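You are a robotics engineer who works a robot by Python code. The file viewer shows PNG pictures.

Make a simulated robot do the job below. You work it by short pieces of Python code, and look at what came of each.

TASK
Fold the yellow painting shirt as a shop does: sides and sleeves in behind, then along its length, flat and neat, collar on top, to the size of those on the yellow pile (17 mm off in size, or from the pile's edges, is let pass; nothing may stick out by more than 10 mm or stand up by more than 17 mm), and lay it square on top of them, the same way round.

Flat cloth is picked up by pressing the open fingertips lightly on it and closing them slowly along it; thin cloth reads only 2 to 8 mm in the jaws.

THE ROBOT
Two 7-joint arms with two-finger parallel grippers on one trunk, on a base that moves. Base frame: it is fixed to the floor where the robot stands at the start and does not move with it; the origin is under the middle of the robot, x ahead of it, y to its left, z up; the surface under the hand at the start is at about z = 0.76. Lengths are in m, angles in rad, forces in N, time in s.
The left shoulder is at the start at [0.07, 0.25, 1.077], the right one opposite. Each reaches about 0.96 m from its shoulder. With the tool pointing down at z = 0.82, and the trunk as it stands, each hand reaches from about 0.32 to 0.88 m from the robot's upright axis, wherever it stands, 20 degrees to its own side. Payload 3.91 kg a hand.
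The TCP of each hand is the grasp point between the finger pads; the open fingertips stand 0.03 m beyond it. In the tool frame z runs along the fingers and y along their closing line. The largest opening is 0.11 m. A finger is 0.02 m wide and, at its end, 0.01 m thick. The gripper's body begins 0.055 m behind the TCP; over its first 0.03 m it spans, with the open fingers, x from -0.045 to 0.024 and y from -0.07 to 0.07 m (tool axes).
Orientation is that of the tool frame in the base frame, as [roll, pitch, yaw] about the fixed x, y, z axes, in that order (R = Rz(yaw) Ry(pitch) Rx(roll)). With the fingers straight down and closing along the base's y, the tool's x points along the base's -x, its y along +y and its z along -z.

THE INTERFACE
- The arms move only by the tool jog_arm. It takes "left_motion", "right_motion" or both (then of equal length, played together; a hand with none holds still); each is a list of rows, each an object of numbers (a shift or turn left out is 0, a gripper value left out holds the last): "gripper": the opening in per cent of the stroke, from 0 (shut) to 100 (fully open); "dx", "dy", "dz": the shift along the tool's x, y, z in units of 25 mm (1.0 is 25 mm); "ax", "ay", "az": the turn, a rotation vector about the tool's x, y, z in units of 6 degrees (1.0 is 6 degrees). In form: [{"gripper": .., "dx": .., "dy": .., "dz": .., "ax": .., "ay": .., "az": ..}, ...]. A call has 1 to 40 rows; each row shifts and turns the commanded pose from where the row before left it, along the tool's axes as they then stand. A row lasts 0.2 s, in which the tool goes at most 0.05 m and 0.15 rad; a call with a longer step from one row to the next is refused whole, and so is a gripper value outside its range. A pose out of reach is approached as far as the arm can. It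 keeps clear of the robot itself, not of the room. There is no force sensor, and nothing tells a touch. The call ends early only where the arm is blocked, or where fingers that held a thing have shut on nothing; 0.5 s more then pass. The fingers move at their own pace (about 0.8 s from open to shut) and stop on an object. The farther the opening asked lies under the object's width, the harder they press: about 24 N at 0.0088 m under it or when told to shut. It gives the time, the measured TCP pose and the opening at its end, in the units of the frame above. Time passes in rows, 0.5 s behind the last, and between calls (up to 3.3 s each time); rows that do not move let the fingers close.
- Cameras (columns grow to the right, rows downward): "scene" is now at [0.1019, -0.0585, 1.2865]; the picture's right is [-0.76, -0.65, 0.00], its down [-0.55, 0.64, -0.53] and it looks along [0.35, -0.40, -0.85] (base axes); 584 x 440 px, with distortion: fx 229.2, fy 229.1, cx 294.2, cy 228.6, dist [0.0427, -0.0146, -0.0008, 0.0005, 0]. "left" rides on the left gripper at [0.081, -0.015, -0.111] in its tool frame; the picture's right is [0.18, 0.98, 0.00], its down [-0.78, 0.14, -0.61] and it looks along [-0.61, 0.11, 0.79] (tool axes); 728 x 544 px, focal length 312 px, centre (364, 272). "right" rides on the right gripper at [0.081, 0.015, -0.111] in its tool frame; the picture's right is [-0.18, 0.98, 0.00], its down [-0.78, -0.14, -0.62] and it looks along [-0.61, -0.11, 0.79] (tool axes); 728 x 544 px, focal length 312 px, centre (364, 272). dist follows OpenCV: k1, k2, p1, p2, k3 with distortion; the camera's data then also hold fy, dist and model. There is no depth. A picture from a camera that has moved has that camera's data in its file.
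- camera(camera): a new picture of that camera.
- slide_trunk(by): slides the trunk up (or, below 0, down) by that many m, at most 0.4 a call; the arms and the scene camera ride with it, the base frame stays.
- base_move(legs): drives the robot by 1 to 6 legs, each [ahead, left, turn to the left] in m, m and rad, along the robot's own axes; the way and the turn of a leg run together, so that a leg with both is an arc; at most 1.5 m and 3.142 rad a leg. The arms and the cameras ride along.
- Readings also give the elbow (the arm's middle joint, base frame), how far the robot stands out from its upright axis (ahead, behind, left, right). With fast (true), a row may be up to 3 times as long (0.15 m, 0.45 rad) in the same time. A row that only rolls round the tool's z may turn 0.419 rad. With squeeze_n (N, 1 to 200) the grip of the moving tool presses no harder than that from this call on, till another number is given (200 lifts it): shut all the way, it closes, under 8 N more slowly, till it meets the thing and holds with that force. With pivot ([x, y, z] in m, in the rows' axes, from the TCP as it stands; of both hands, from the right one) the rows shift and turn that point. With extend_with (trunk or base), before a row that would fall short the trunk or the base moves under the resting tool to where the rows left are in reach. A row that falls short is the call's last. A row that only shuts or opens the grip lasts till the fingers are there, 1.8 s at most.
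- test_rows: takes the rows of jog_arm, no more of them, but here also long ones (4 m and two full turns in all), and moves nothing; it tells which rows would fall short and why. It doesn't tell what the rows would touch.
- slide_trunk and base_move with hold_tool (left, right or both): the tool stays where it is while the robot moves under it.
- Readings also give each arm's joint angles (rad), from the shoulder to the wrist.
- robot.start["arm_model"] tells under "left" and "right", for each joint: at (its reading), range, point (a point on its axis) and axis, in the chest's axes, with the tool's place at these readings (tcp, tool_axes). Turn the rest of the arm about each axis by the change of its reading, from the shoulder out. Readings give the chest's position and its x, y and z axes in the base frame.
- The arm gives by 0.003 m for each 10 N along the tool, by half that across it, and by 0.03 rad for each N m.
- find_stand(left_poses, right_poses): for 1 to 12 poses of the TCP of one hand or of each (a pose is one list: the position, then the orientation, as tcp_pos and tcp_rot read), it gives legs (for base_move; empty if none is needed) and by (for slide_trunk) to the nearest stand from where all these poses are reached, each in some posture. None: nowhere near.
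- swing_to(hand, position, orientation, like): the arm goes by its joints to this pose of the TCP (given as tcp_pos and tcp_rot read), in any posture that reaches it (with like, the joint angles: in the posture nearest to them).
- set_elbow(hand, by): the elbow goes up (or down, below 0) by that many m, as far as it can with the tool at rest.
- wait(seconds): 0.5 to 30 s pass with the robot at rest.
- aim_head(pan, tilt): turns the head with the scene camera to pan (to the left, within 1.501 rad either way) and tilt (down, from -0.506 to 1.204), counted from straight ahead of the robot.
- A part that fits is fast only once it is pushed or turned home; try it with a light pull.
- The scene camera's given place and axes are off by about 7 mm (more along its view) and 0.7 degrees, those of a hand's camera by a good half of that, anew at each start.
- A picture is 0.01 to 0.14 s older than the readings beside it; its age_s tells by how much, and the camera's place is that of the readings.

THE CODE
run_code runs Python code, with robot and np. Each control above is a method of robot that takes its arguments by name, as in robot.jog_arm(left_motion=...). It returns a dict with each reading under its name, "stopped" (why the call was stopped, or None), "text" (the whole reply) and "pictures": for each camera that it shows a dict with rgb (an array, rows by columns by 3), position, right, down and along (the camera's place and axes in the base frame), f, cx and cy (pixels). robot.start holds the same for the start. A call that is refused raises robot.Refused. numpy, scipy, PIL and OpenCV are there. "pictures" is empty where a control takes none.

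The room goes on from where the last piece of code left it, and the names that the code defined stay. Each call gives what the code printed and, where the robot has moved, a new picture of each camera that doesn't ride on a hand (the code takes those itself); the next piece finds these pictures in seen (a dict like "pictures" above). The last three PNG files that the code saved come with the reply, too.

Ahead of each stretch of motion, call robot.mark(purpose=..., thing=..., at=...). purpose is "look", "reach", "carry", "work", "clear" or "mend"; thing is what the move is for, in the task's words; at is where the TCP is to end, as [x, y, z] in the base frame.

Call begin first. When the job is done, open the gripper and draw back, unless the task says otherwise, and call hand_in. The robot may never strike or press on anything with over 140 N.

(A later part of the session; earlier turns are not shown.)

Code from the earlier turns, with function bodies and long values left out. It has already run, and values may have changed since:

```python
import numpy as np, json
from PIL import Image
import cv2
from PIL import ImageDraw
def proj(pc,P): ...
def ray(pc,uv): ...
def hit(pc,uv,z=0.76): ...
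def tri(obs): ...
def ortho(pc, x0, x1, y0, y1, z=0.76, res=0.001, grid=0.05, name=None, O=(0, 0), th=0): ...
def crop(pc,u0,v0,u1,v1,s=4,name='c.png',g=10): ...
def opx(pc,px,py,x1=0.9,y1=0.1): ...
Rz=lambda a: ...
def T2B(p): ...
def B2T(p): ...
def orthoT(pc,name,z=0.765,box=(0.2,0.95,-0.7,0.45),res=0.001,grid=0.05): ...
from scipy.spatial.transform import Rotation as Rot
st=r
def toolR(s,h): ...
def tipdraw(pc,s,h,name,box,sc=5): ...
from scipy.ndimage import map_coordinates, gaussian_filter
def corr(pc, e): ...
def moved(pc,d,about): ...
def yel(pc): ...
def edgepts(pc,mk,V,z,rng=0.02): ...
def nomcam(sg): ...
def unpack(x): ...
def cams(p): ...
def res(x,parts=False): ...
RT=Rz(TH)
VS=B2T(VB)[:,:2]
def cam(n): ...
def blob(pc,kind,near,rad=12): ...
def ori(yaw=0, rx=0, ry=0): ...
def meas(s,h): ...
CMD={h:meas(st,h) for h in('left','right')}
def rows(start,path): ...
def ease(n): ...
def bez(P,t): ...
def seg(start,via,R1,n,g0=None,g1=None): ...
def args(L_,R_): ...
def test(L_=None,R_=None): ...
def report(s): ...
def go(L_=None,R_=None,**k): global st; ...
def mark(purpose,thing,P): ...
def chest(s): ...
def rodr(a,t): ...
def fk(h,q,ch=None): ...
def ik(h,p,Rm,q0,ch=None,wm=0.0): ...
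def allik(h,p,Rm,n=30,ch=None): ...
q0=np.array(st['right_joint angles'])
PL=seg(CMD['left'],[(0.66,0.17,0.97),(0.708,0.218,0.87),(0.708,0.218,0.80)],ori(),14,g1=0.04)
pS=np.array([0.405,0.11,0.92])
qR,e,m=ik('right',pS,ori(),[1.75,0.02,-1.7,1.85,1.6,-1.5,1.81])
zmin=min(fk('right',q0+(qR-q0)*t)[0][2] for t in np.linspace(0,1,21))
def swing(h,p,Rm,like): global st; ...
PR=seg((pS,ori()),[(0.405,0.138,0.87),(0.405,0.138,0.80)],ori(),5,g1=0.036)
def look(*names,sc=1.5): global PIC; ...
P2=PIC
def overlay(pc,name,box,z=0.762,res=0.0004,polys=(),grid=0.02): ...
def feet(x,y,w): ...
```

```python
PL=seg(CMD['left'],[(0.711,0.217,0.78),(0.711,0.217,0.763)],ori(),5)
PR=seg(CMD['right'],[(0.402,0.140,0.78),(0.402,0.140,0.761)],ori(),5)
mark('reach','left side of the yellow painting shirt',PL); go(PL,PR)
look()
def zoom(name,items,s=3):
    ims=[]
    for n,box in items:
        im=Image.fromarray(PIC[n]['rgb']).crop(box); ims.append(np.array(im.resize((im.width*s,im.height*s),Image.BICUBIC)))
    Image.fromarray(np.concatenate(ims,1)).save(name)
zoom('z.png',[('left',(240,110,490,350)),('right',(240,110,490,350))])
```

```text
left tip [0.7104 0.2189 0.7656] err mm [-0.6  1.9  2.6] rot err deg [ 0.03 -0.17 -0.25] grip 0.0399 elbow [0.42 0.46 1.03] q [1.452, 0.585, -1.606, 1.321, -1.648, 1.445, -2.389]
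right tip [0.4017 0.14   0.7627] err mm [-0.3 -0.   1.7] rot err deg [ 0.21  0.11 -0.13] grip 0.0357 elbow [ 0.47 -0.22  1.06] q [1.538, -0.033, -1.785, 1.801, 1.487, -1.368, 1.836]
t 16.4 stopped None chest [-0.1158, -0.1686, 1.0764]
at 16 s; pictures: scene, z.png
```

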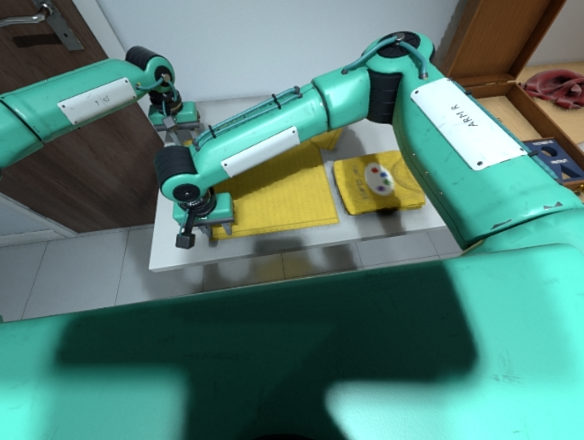

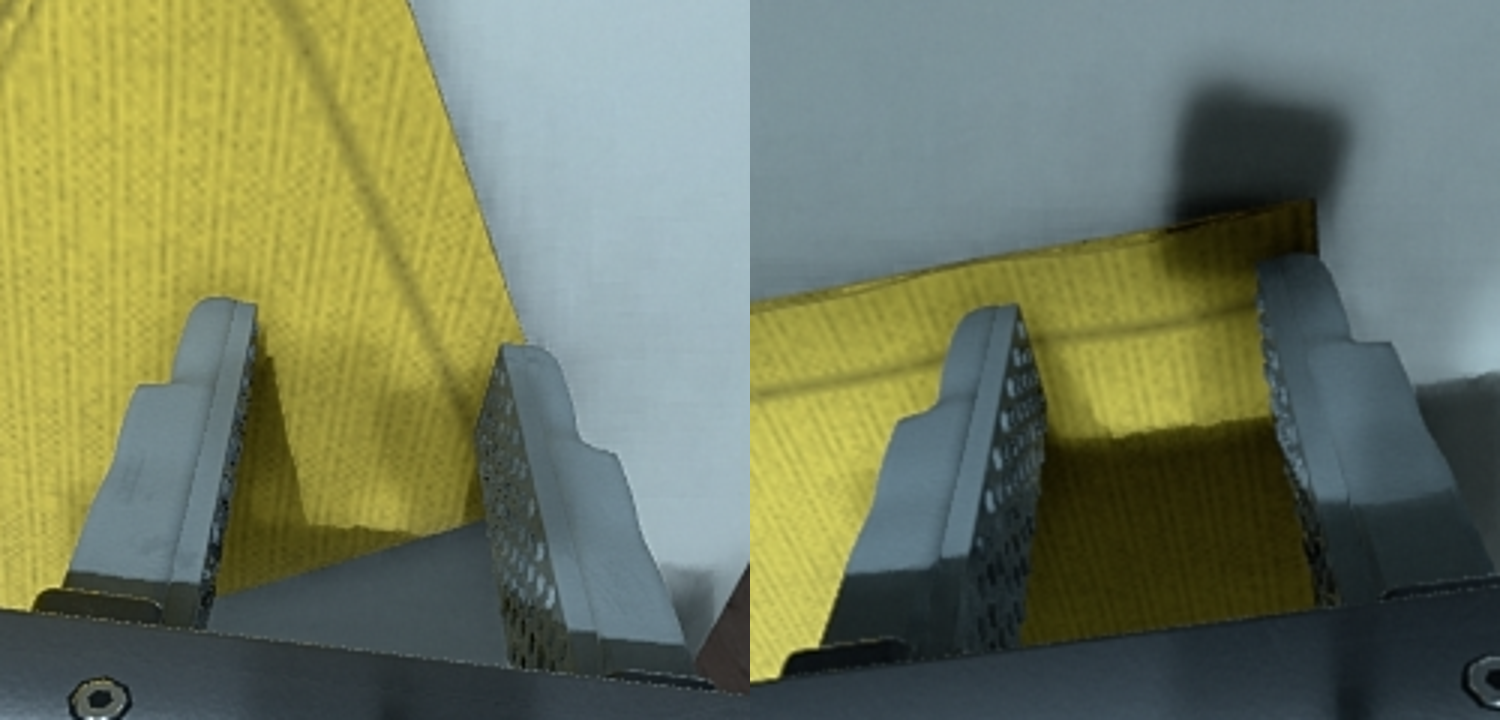

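```python
def planez(pa,pb,box,zs=np.arange(0.752,0.772,0.001)):
    out=[]
    for z in zs:
        a=orthoT(pa,None,z=z,box=box,res=0.0004,grid=0)[...,1].astype(np.float32); b=orthoT(pb,None,z=z,box=box,res=0.0004,grid=0)[...,1].astype(np.float32)
        a=gaussian_filter(a,1)-gaussian_filter(a,6); b=gaussian_filter(b,1)-gaussian_filter(b,6)
        m=10; cc=cv2.matchTemplate(a,b[m:-m,m:-m],cv2.TM_CCOEFF_NORMED); i,j=np.unravel_index(cc.argmax(),cc.shape)
        out.append((round(z,3),round(float(cc.max()),2),(i-m)*.4,(j-m)*.4))
    for o in out[::2]: print(o)
planez(P2['left'],PIC['left'],(0.65,0.695,0.10,0.245)); print()
planez(P2['right'],PIC['right'],(0.372,0.44,-0.02,0.08))
overlay(PIC['left'],'a.png',(0.58,0.86,0.0,0.34),polys=[(VS,'red')]+feet(0.7104,0.2189,0.04))
```

```text
(np.float64(0.752), 0.72, np.float64(0.4), np.float64(-0.4))
(np.float64(0.754), 0.77, np.float64(0.4), np.float64(-0.4))
(np.float64(0.756), 0.81, np.float64(0.4), np.float64(-0.4))
(np.float64(0.758), 0.87, np.float64(0.4), np.float64(0.0))
(np.float64(0.76), 0.93, np.float64(0.4), np.float64(0.0))
(np.float64(0.762), 0.96, np.float64(0.4), np.float64(0.0))
(np.float64(0.764), 0.95, np.float64(0.4), np.float64(0.0))
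(np.float64(0.766), 0.94, np.float64(0.0), np.float64(0.4))
(np.float64(0.768), 0.94, np.float64(0.0), np.float64(0.4))
(np.float64(0.77), 0.9, np.float64(0.0), np.float64(0.4))
(np.float64(0.772), 0.83, np.float64(0.0), np.float64(0.4))

(np.float64(0.752), 0.83, np.float64(0.8), np.float64(-0.4))
(np.float64(0.754), 0.87, np.float64(0.8), np.float64(0.0))
(np.float64(0.756), 0.89, np.float64(0.4), np.float64(0.4))
(np.float64(0.758), 0.89, np.float64(0.4), np.float64(0.8))
(np.float64(0.76), 0.91, np.float64(0.0), np.float64(1.2000000000000002))
(np.float64(0.762), 0.9, np.float64(-0.4), np.float64(1.6))
(np.float64(0.764), 0.87, np.float64(-0.4), np.float64(2.0))
(np.float64(0.766), 0.85, np.float64(-0.8), np.float64(2.4000000000000004))
(np.float64(0.768), 0.81, np.float64(-1.2000000000000002), np.float64(2.8000000000000003))
(np.float64(0.77), 0.75, np.float64(-1.2000000000000002), np.float64(3.2))
(np.float64(0.772), 0.72, np.float64(-1.6), np.float64(3.6))
at 16 s; pictures: a.png
```

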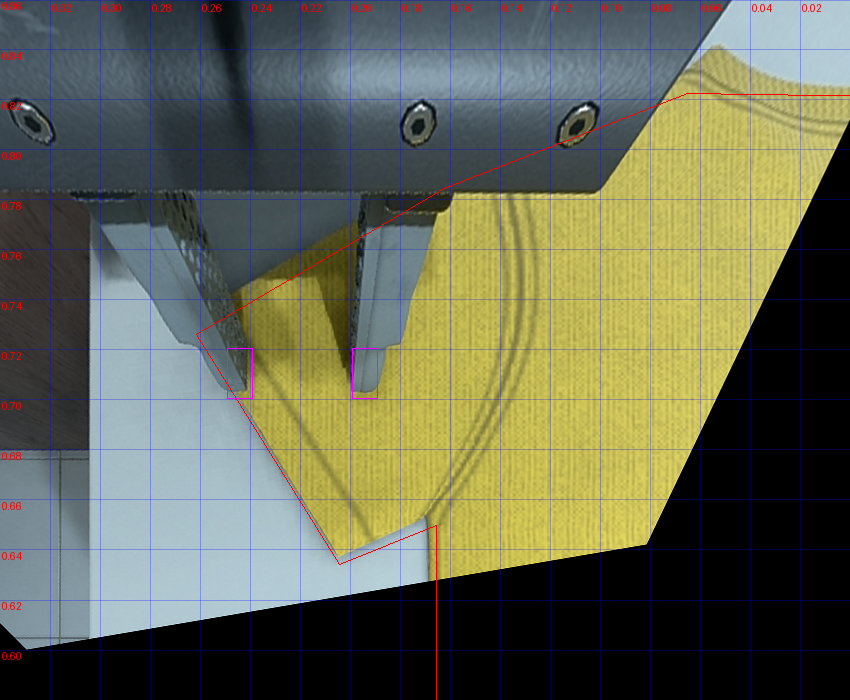

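```python
def pinch(start,w0,d,n,dz=0.0,wend=0.004):
    # close in n rows; the TCP follows along d so that one finger stays put
    p0,Rm=start; p0=p0+np.array([0,0,dz]); P=[(p0,Rm,w0),(p0,Rm,w0)]
    for i in range(1,n+1):
        w=w0+(wend-w0)*i/n; P.append((p0+np.asarray(d)*(w0-w)/2,Rm,w))
    P+=[(P[-1][0],Rm,0.0)]*2
    return P
PL=pinch(CMD['left'],0.04,(0,-1,0),8,-0.004); PR=pinch(CMD['right'],0.036,(0,-1,0),8,-0.0005)
mark('work','pinch the left side of the yellow painting shirt',PL); go(PL,PR)
look(); zoom('z.png',[('left',(240,110,490,350)),('right',(240,110,490,350))])
```

```text
left tip [0.7108 0.2016 0.765 ] err mm [-0.2  2.6  6. ] rot err deg [-0.21 -0.17  0.1 ] grip 0.0038 elbow [0.43 0.44 1.03] q [1.449, 0.553, -1.602, 1.311, -1.649, 1.443, -2.363]
right tip [0.4012 0.125  0.7627] err mm [-0.8  1.   2.2] rot err deg [ 0.32 -0.   -0.02] grip 0.0049 elbow [ 0.47 -0.23  1.06] q [1.539, 0.005, -1.787, 1.841, 1.477, -1.367, 1.836]
t 24.0 stopped None chest [-0.1166, -0.1684, 1.0764]
at 24 s; pictures: scene, z.png
```

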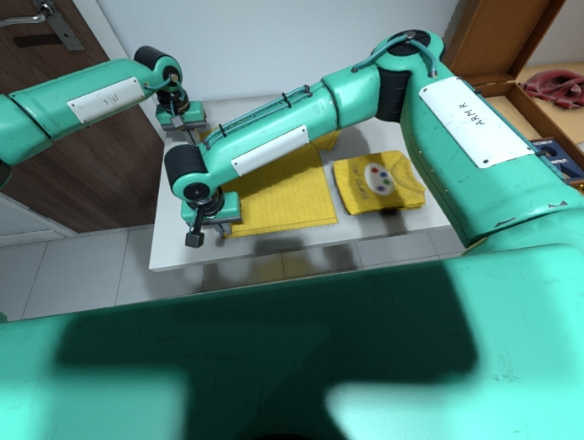

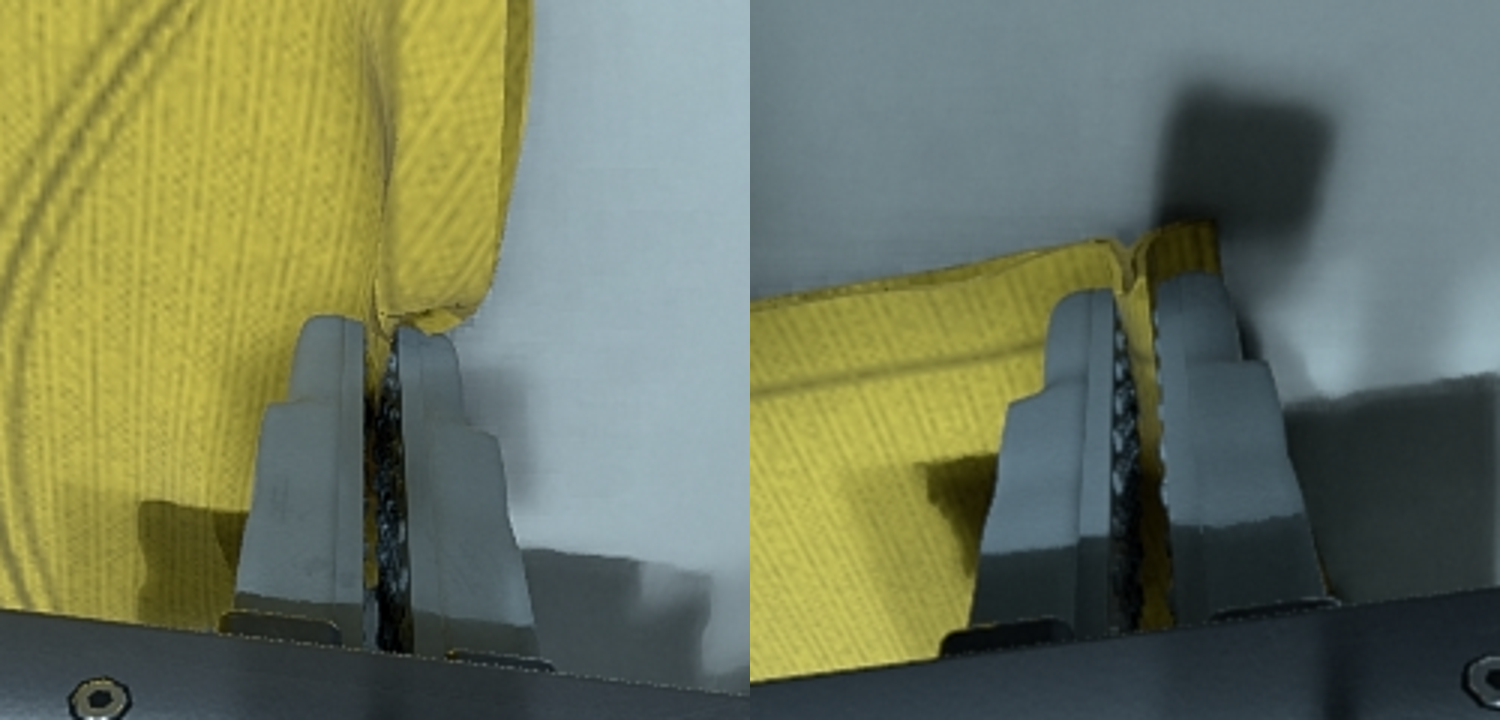

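```python
look('left','right')
zoom('z.png',[('left',(320,20,460,240)),('right',(300,120,440,340))],5)
```

```text
at 24 s; pictures: left.png, right.png, z.png
```

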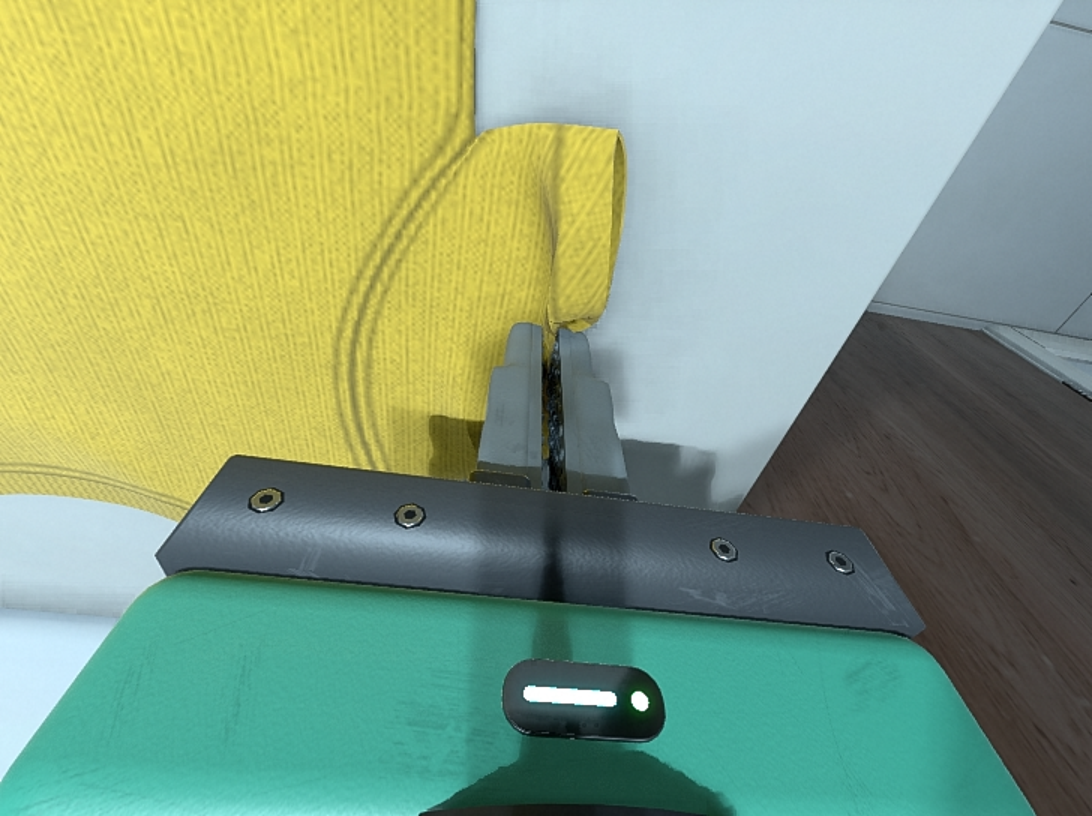

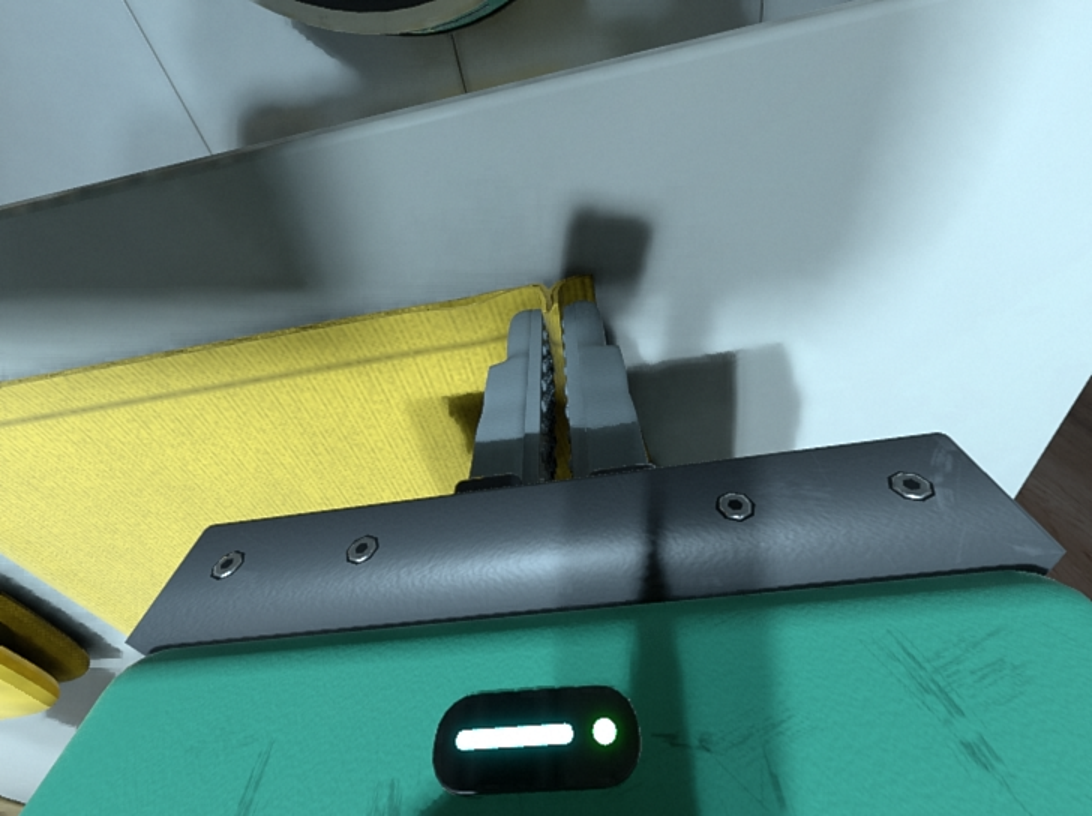

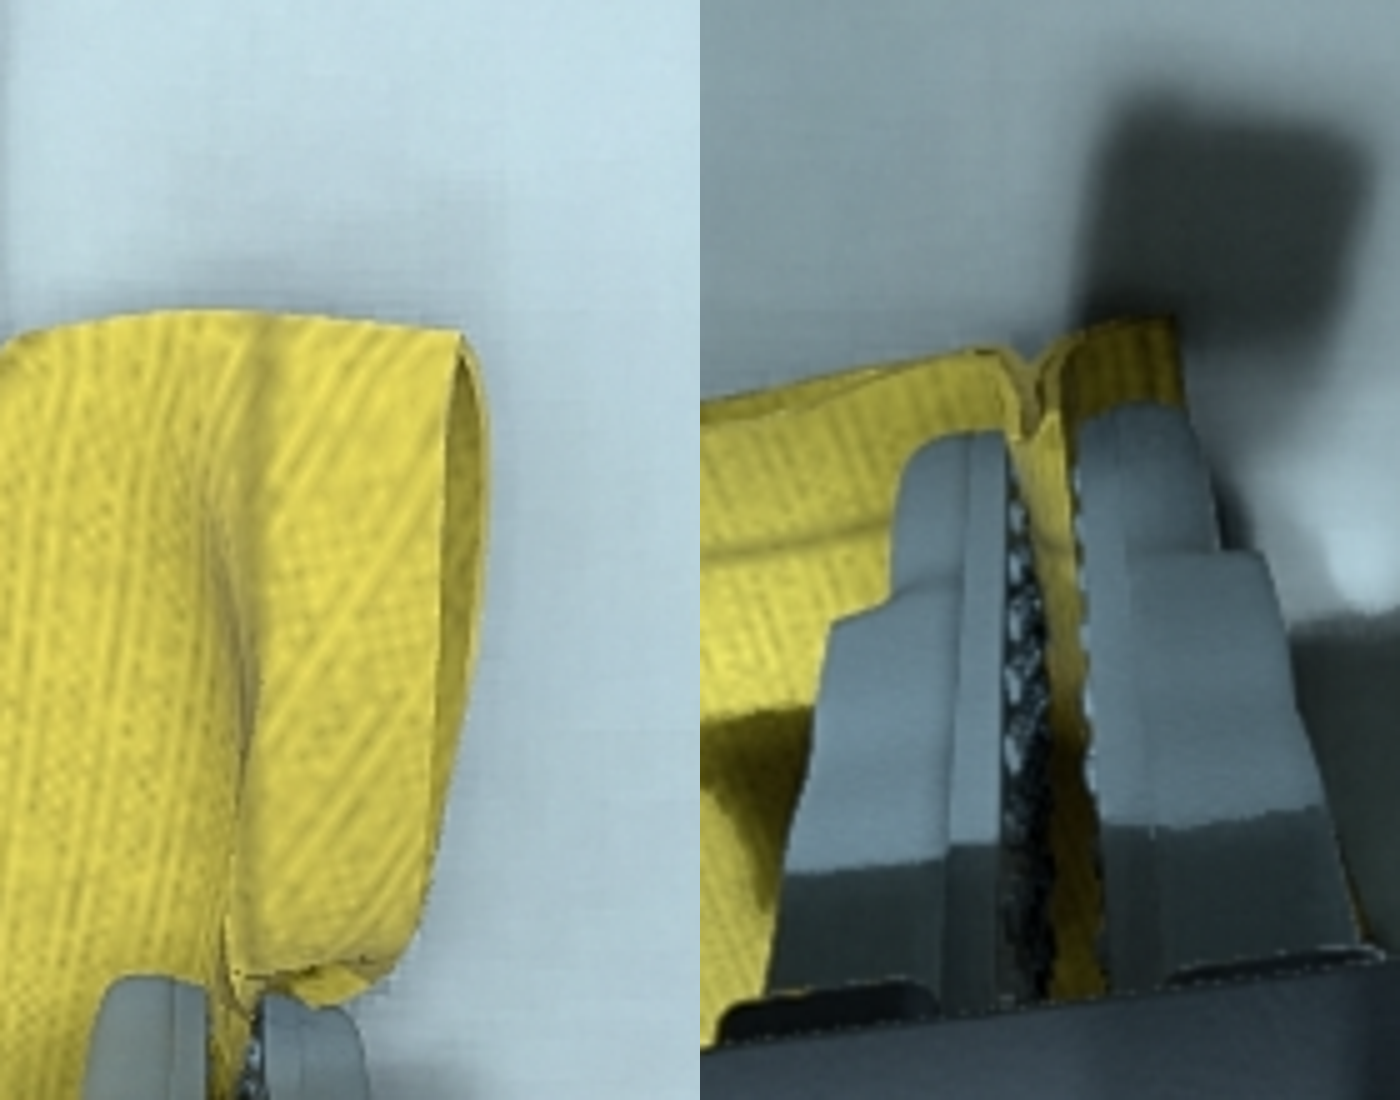

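```python
CMD['left']=(CMD['left'][0]+[0,0.002,0],CMD['left'][1])
ZC={'left':0.7655,'right':0.7627}
def arc(p0,p1,hgt,n,oris):
    p0=np.array(p0,float);p1=np.array(p1,float); P=[]
    for t in ease(n):
        f=np.pi*t; s=(1-np.cos(f))/2
        p=p0+(p1-p0)*s; p[2]+=hgt*np.sin(f); P.append((p,oris(t),None))
    return P
sm=lambda t,a=0.1,b=0.9: (lambda u:u*u*(3-2*u))(np.clip((t-a)/(b-a),0,1))
n=18
a0=CMD['left'][0].copy(); a0[2]=ZC['left']; b0=CMD['right'][0].copy(); b0[2]=ZC['right']
PL=[(a0,ori(),None)]+arc(a0,(0.711,-0.009,ZC['left']+0.013),0.078,n,lambda t:ori(rx=25*sm(t)))
PR=[(b0,ori(),None)]+arc(b0,(0.402,0.066,ZC['right']+0.014),0.021,n,lambda t:ori(rx=45*sm(t)))
txt=robot.test_rows(**args(PL,PR))['text']; print(txt)
if 'every row is in reach' in txt:
    mark('work','fold the left side and sleeve in',PL); go(PL,PR); look('left','right')
```

```text
every row is in reach
left tip [ 0.7104 -0.0111  0.7799] err mm [-0.6 -2.1  1.4] rot err deg [ 0.01 -0.17 -0.25] grip 0.0038 elbow [0.47 0.18 1.05] q [1.506, -0.134, -1.777, 0.785, -1.742, 1.733, -2.21]
right tip [0.4024 0.0655 0.7768] err mm [ 0.4 -0.5  0.1] rot err deg [ 0.01  0.11 -0.13] grip 0.0046 elbow [ 0.4  -0.46  0.97] q [1.264, 0.599, -1.689, 2.196, 1.14, -0.705, 1.642]
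t 28.8 stopped None chest [-0.1164, -0.1708, 1.0777]
at 29 s; pictures: scene, left.png, right.png
```

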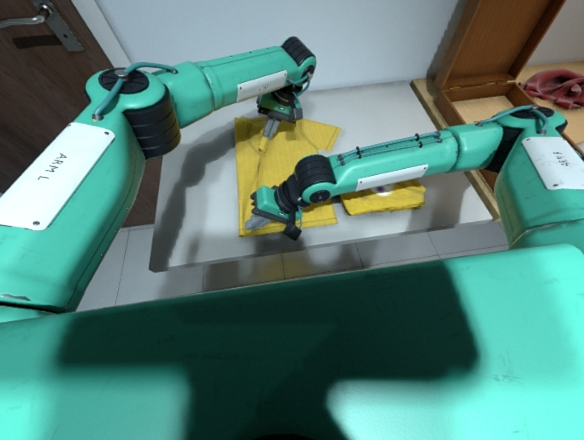

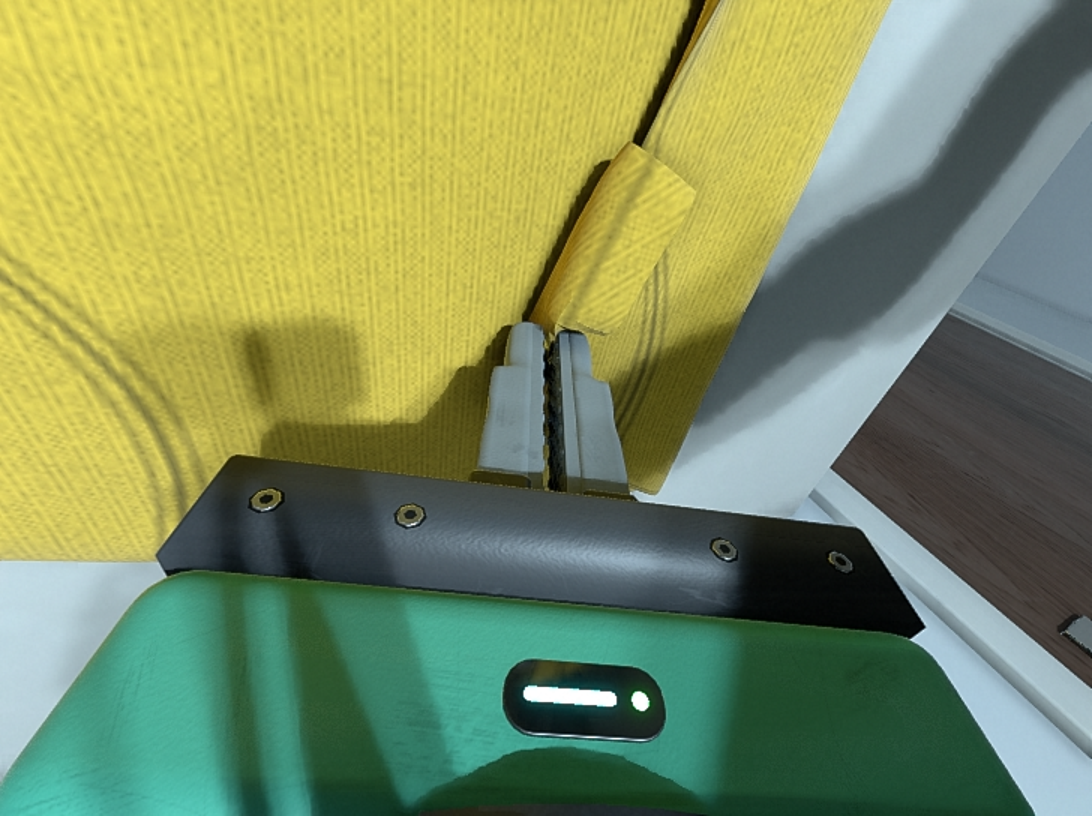

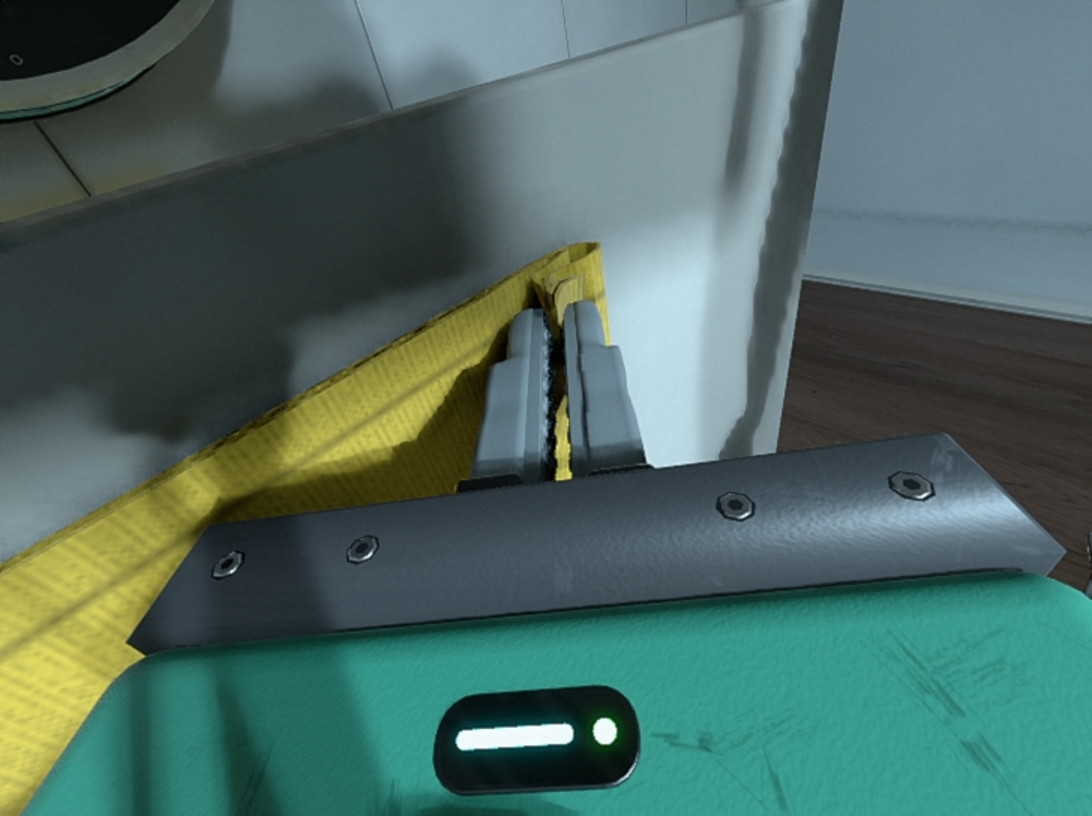

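```python
tgt=[([(0.386,0.09),(0.83,0.09),(0.83,-0.09),(0.386,-0.09)],'cyan'),(VS,'red')]
BX=(0.33,0.88,-0.3,0.2)
for n,f in(('scene','a.png'),('left','b.png'),('right','c.png')):
    overlay(PIC[n],f,BX if n!='right' else (0.35,0.55,-0.08,0.2),z=0.766,res=0.0006 if n!='right' else 0.0003,polys=tgt)
```

```text
at 29 s; pictures: a.png, b.png, c.png
```

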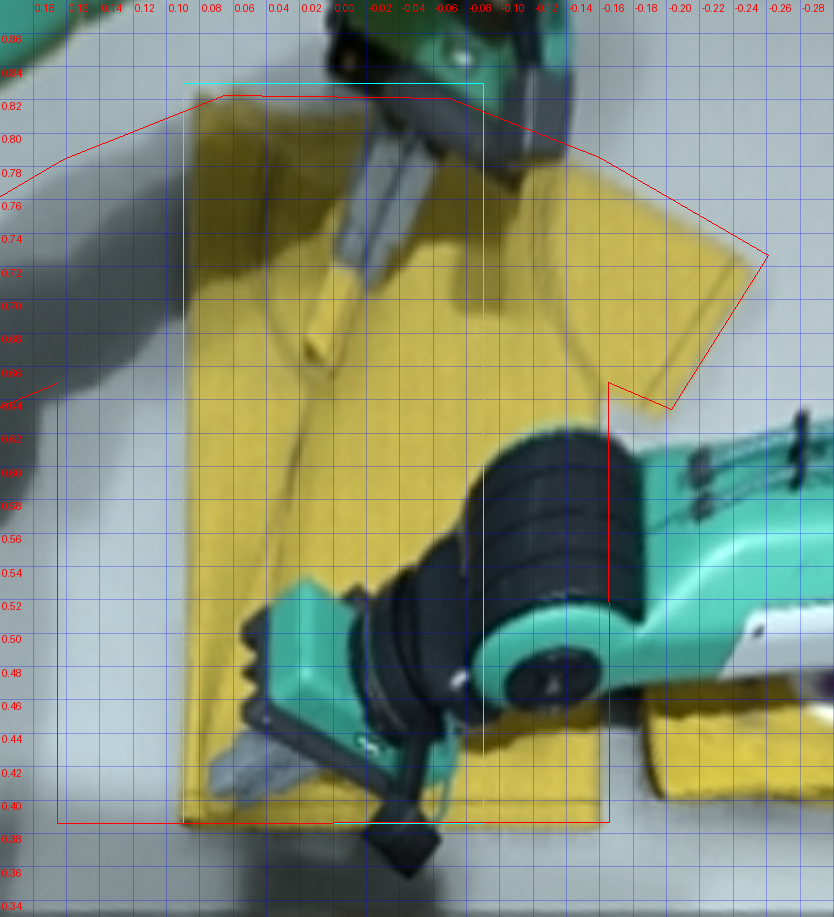

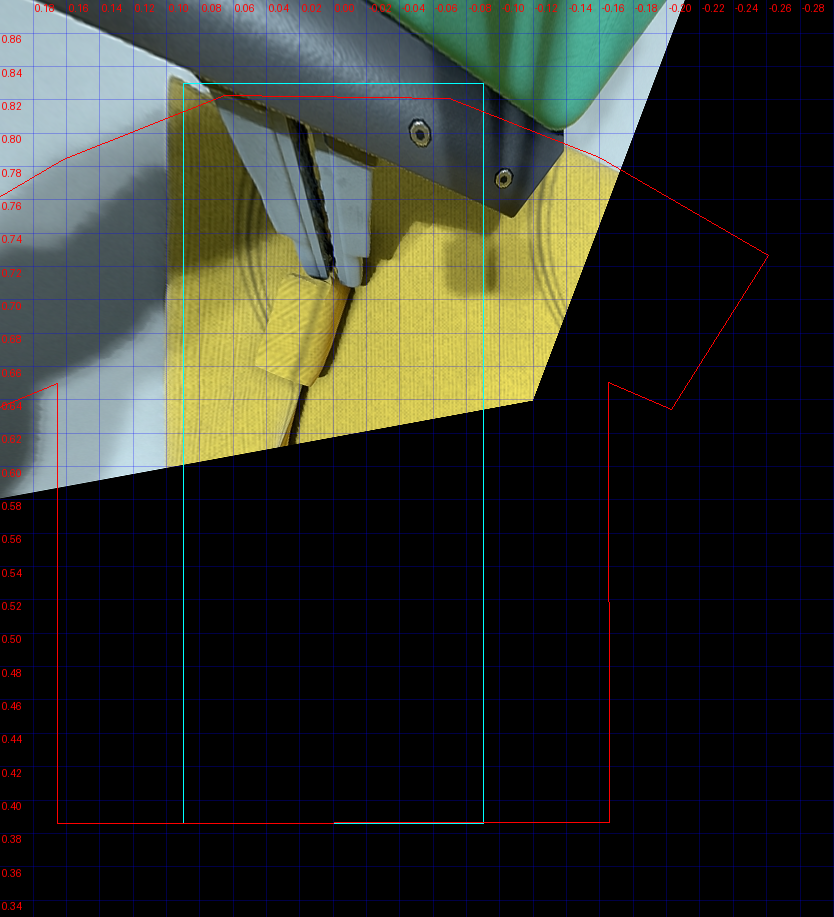

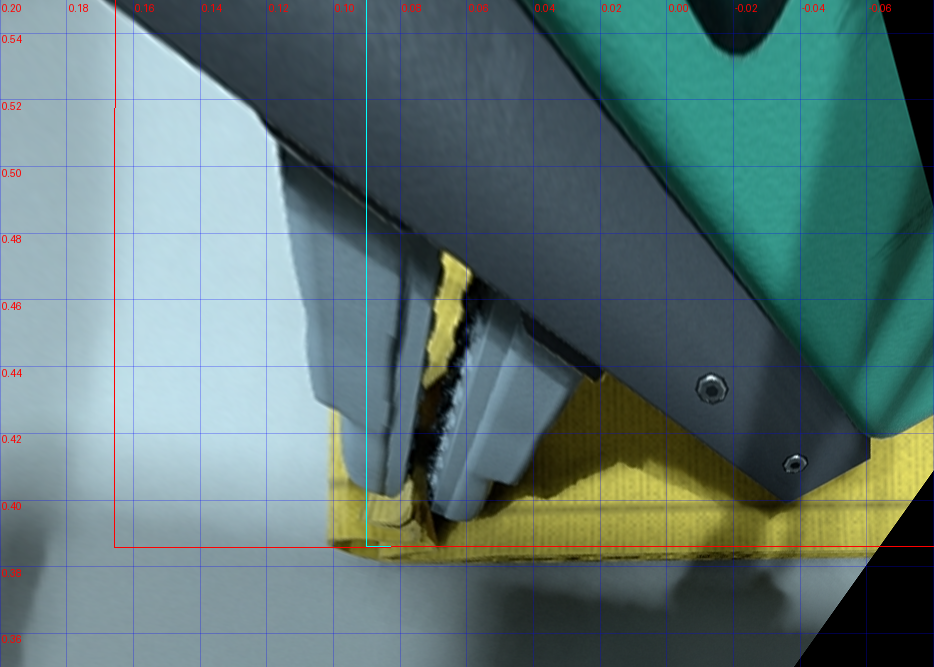

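```python
def opening(start,w0,w1,sg,n=3):
    p0,Rm=start; return [(p0+sg*Rm[:,1]*(w1-w0)/2*i/n,Rm,w0+(w1-w0)*i/n) for i in range(1,n+1)]
PL=opening(CMD['left'],0.004,0.026,1); PR=opening(CMD['right'],0.005,0.024,1)
mark('clear','let go of the left side of the shirt',PL); go(PL,PR)
look(); zoom('z.png',[('left',(280,50,530,320)),('right',(260,70,510,340))])
overlay(PIC['scene'],'a.png',BX,z=0.764,res=0.0006,polys=tgt)
```

```text
left tip [ 0.7113 -0.0004  0.7844] err mm [ 0.3 -1.4  1.3] rot err deg [ 0.07 -0.11 -0.13] grip 0.0255 elbow [0.47 0.19 1.05] q [1.518, -0.106, -1.773, 0.822, -1.738, 1.74, -2.204]
right tip [0.4017 0.0727 0.7836] err mm [-0.3  0.   0.2] rot err deg [ 0.13  0.23 -0.13] grip 0.0234 elbow [ 0.4  -0.45  0.98] q [1.286, 0.579, -1.691, 2.197, 1.145, -0.707, 1.67]
t 29.9 stopped None chest [-0.1161, -0.171, 1.0765]
at 30 s; pictures: scene, z.png, a.png
```

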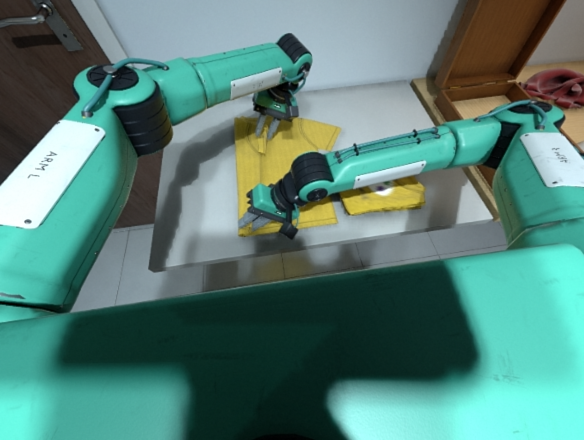

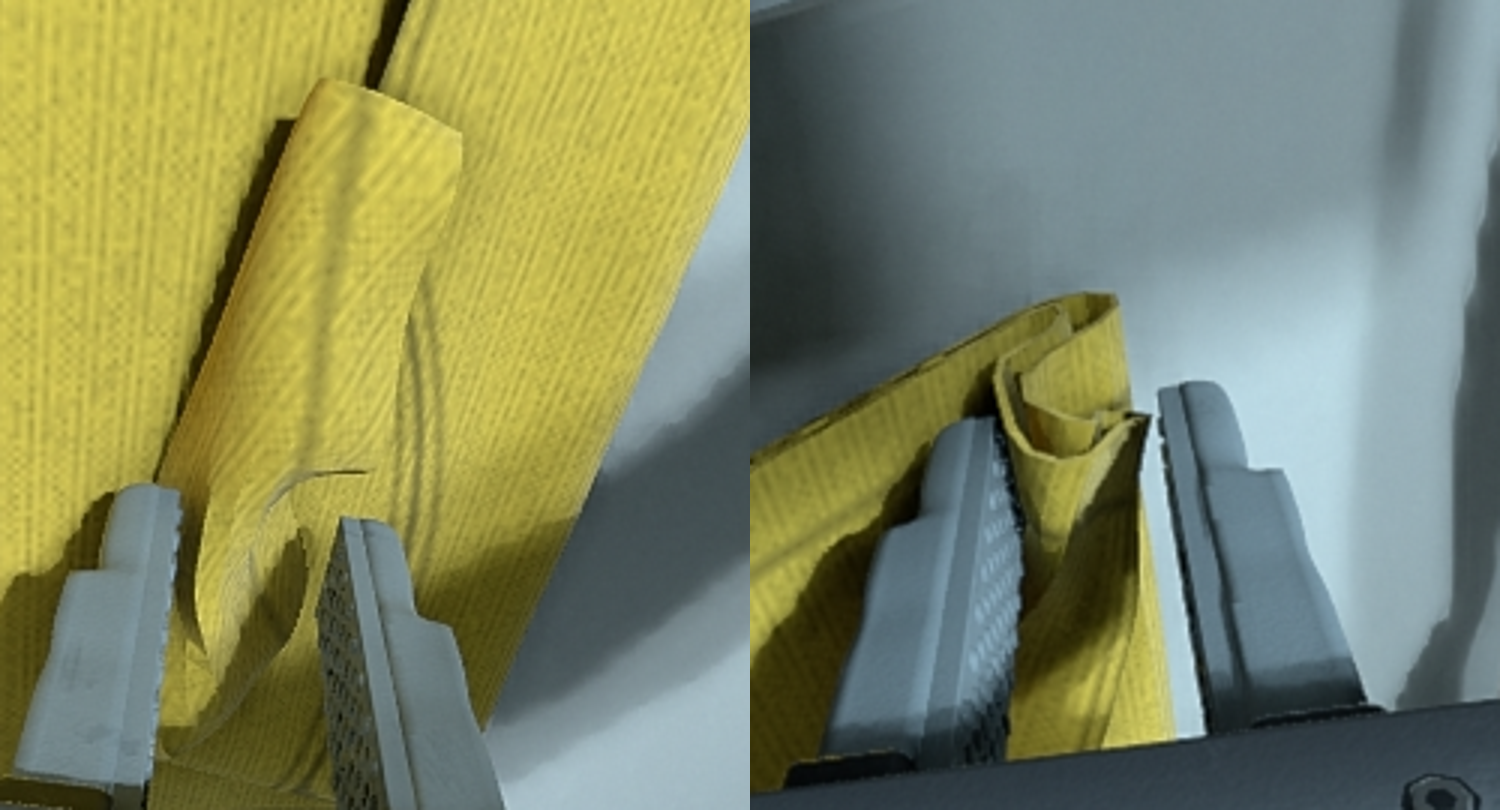

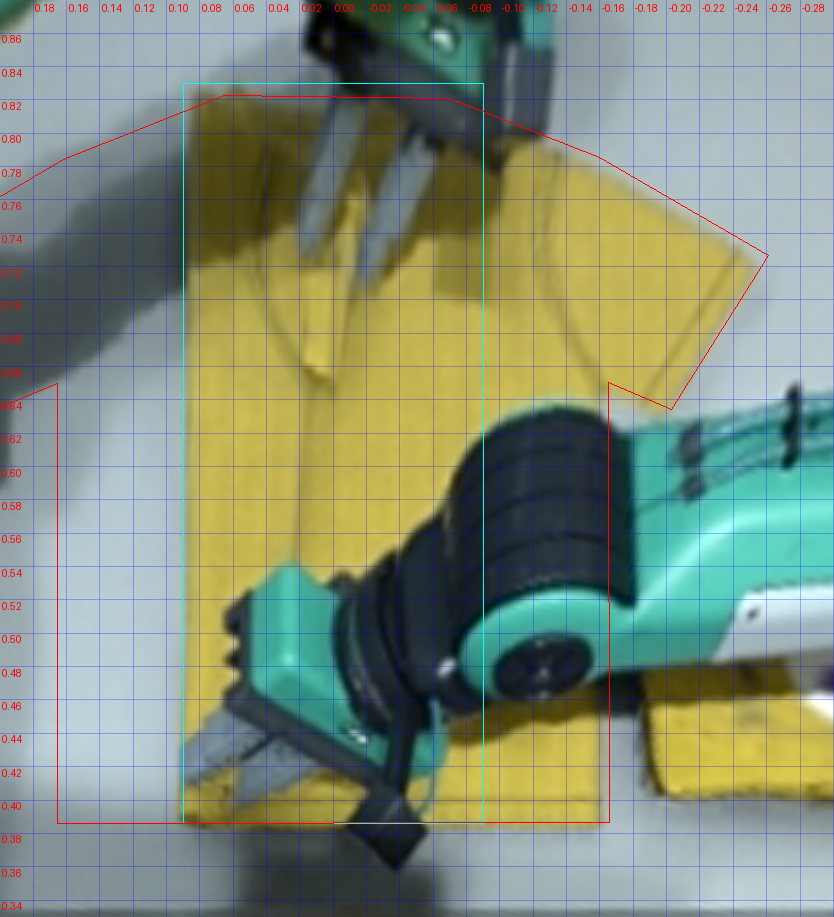

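```python
def spline(keys,ns):
    # keys: (p, (yaw,rx,ry), grip); ns: rows between the keys; smooth through all of them
    from scipy.interpolate import PchipInterpolator
    t=np.r_[0,np.cumsum(ns)]; A=np.array([np.r_[k[0],k[1],-1 if k[2] is None else k[2]] for k in keys],float)
    f=PchipInterpolator(t,A); return [(v[:3],ori(*v[3:6]),None if v[6]<-0.5 else v[6]) for v in f(np.arange(1,t[-1]+1))]
zl,zr=ZC['left'],ZC['right']
PL=spline([(CMD['left'][0],(0,25,0),0.026),((0.708,0.000,zl+0.010),(0,3,0),0.05),((0.703,-0.03,zl+0.007),(0,0,0),0.05),((0.703,-0.075,zl+0.008),(0,0,0),0.05),((0.69,-0.085,zl+0.03),(0,0,0),0.05),((0.66,-0.06,zl+0.08),(0,0,0),0.045)],[3,3,4,2,3])
PR=spline([(CMD['right'][0],(0,45,0),0.024),((0.402,0.058,zr+0.017),(0,25,0),0.034),((0.402,0.03,zr+0.011),(0,5,0),0.04),((0.402,-0.01,zr+0.010),(0,0,0),0.04),((0.402,-0.04,zr+0.03),(0,0,0),0.04),((0.41,-0.10,zr+0.09),(0,0,0),0.04)],[3,3,4,2,3])
txt=robot.test_rows(**args(PL,PR))['text']; print(txt)
if 'every row is in reach' in txt:
    mark('clear','brush the folded left side flat and draw back',PL); go(PL,PR); look('left','right')
    overlay(PIC['scene'],'a.png',BX,z=0.764,res=0.0006,polys=tgt)
```

```text
every row is in reach
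Traceback (most recent call last):
  File "code21", line 12, in <module>
    mark('clear','brush the folded left side flat and draw back',PL); go(PL,PR); look('left','right')
                                                                      ~~^^^^^^^
  File "code9", line 40, in go
    st=robot.jog_arm(**args(L_,R_),**k)
Refused: row 1 steps farther than a row can; nothing moved
at 30 s; pictures: scene
```

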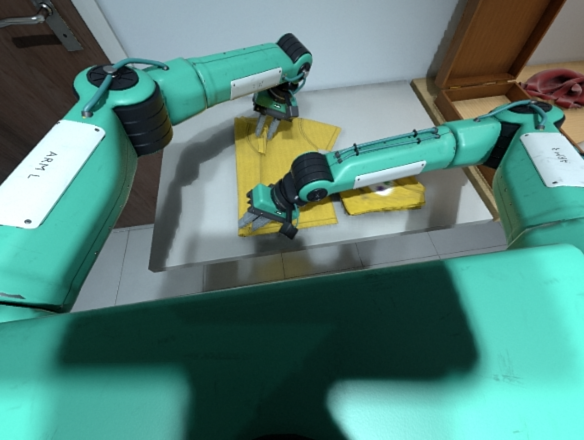

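```python
def steps(h,P):
    r_=rows(CMD[h],P); return round(max(np.linalg.norm([a['dx'],a['dy'],a['dz']])*.025 for a in r_),3),round(max(np.linalg.norm([a['ax'],a['ay'],a['az']])*np.radians(6) for a in r_),3)
def ok(L_=None,R_=None):
    s=[steps(h,P) for h,P in(('left',L_),('right',R_)) if P]; txt=robot.test_rows(**args(L_,R_))['text']; print(s,txt)
    return 'every row is in reach' in txt and all(a<0.05 and b<0.15 for a,b in s)
PL=spline([(CMD['left'][0],(0,25,0),0.026),((0.708,0.000,zl+0.010),(0,3,0),0.05),((0.703,-0.03,zl+0.007),(0,0,0),0.05),((0.703,-0.075,zl+0.008),(0,0,0),0.05),((0.69,-0.085,zl+0.03),(0,0,0),0.05),((0.66,-0.06,zl+0.08),(0,0,0),0.045)],[4,4,4,2,3])
PR=spline([(CMD['right'][0],(0,45,0),0.024),((0.402,0.058,zr+0.017),(0,25,0),0.034),((0.402,0.03,zr+0.011),(0,5,0),0.04),((0.402,-0.01,zr+0.010),(0,0,0),0.04),((0.402,-0.04,zr+0.03),(0,0,0),0.04),((0.41,-0.10,zr+0.09),(0,0,0),0.04)],[4,4,4,2,3])
if ok(PL,PR):
    mark('clear','brush the folded left side flat and draw back',PL); go(PL,PR); look('left','right')
    overlay(PIC['scene'],'a.png',BX,z=0.764,res=0.0006,polys=tgt)
```

```text
[(np.float64(0.026), np.float64(0.133)), (np.float64(0.033), np.float64(0.104))] every row is in reach
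left tip [ 0.6599 -0.0613  0.8468] err mm [-0.1 -1.3  1.3] rot err deg [-0.02 -0.11 -0.13] grip 0.0448 elbow [0.48 0.27 1.07] q [1.546, 0.091, -1.557, 1.213, -1.602, 1.571, -2.007]
right tip [ 0.4103 -0.1002  0.8522] err mm [ 0.3 -0.2 -0.5] rot err deg [0.32 0.12 0.15] grip 0.0406 elbow [ 0.4  -0.47  1.13] q [1.731, 0.627, -1.752, 2.271, 1.613, -1.417, 1.616]
t 33.9 stopped None chest [-0.116, -0.1713, 1.0784]
at 34 s; pictures: scene, left.png, right.png, a.png
```

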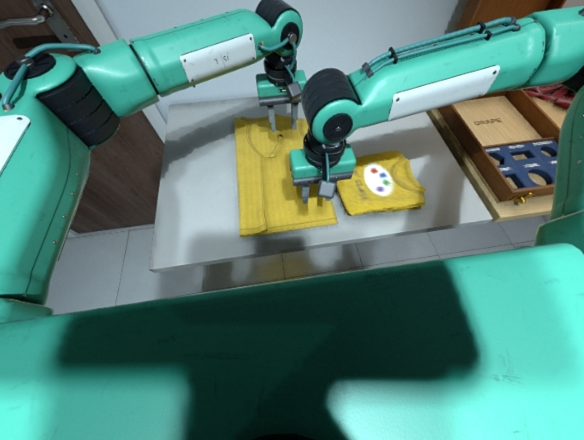

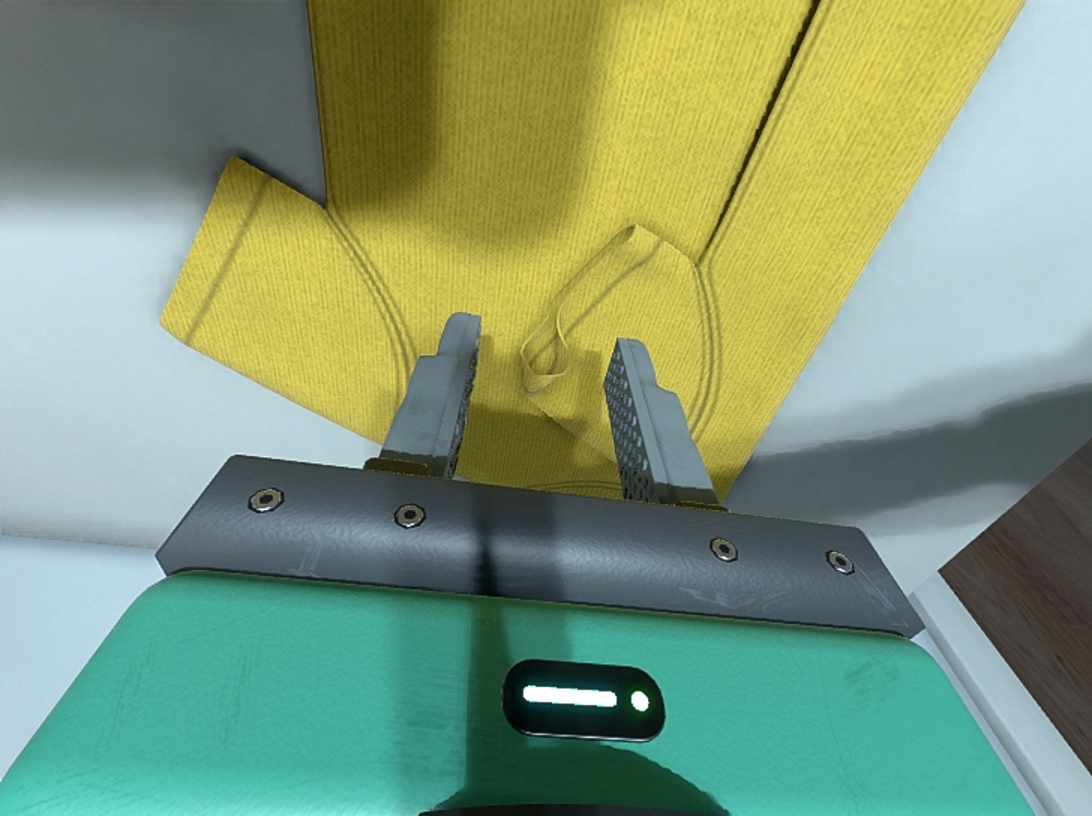

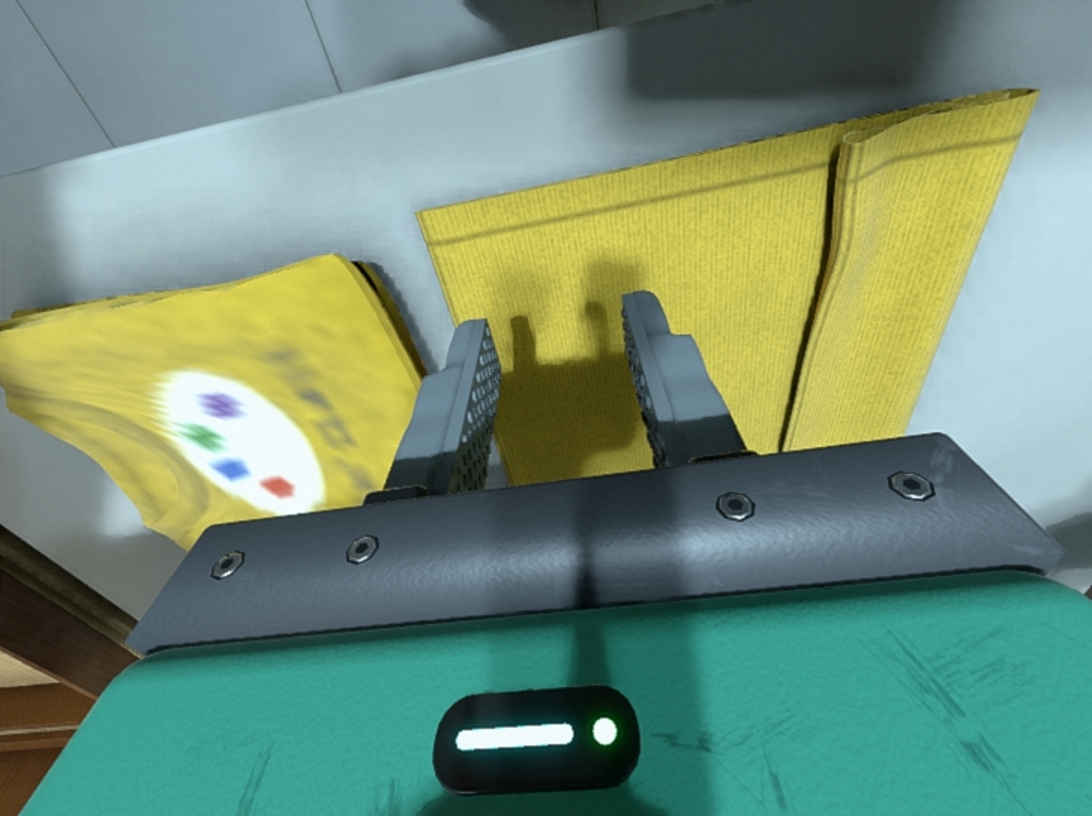

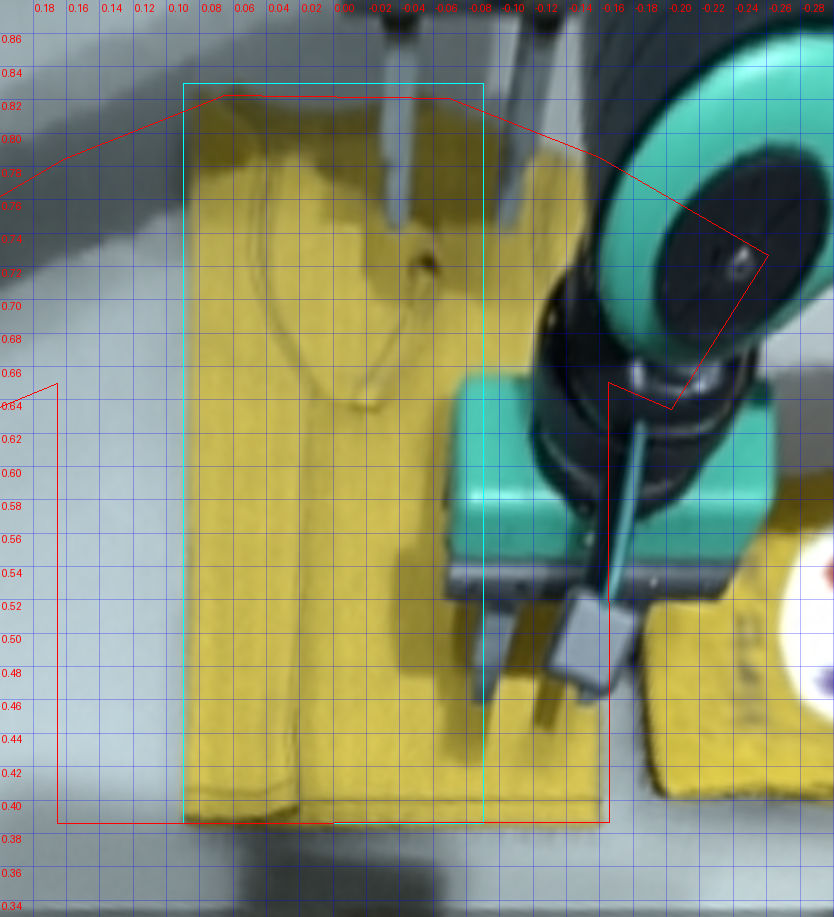

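```python
P3=PIC
overlay(PIC['left'],'a.png',(0.55,0.86,-0.3,0.14),z=0.766,polys=tgt)
overlay(PIC['right'],'b.png',(0.35,0.6,-0.42,0.14),z=0.763,polys=tgt)
zoom('z.png',[('left',(320,130,500,320))],6)
```

```text
at 34 s; pictures: a.png, b.png, z.png
```

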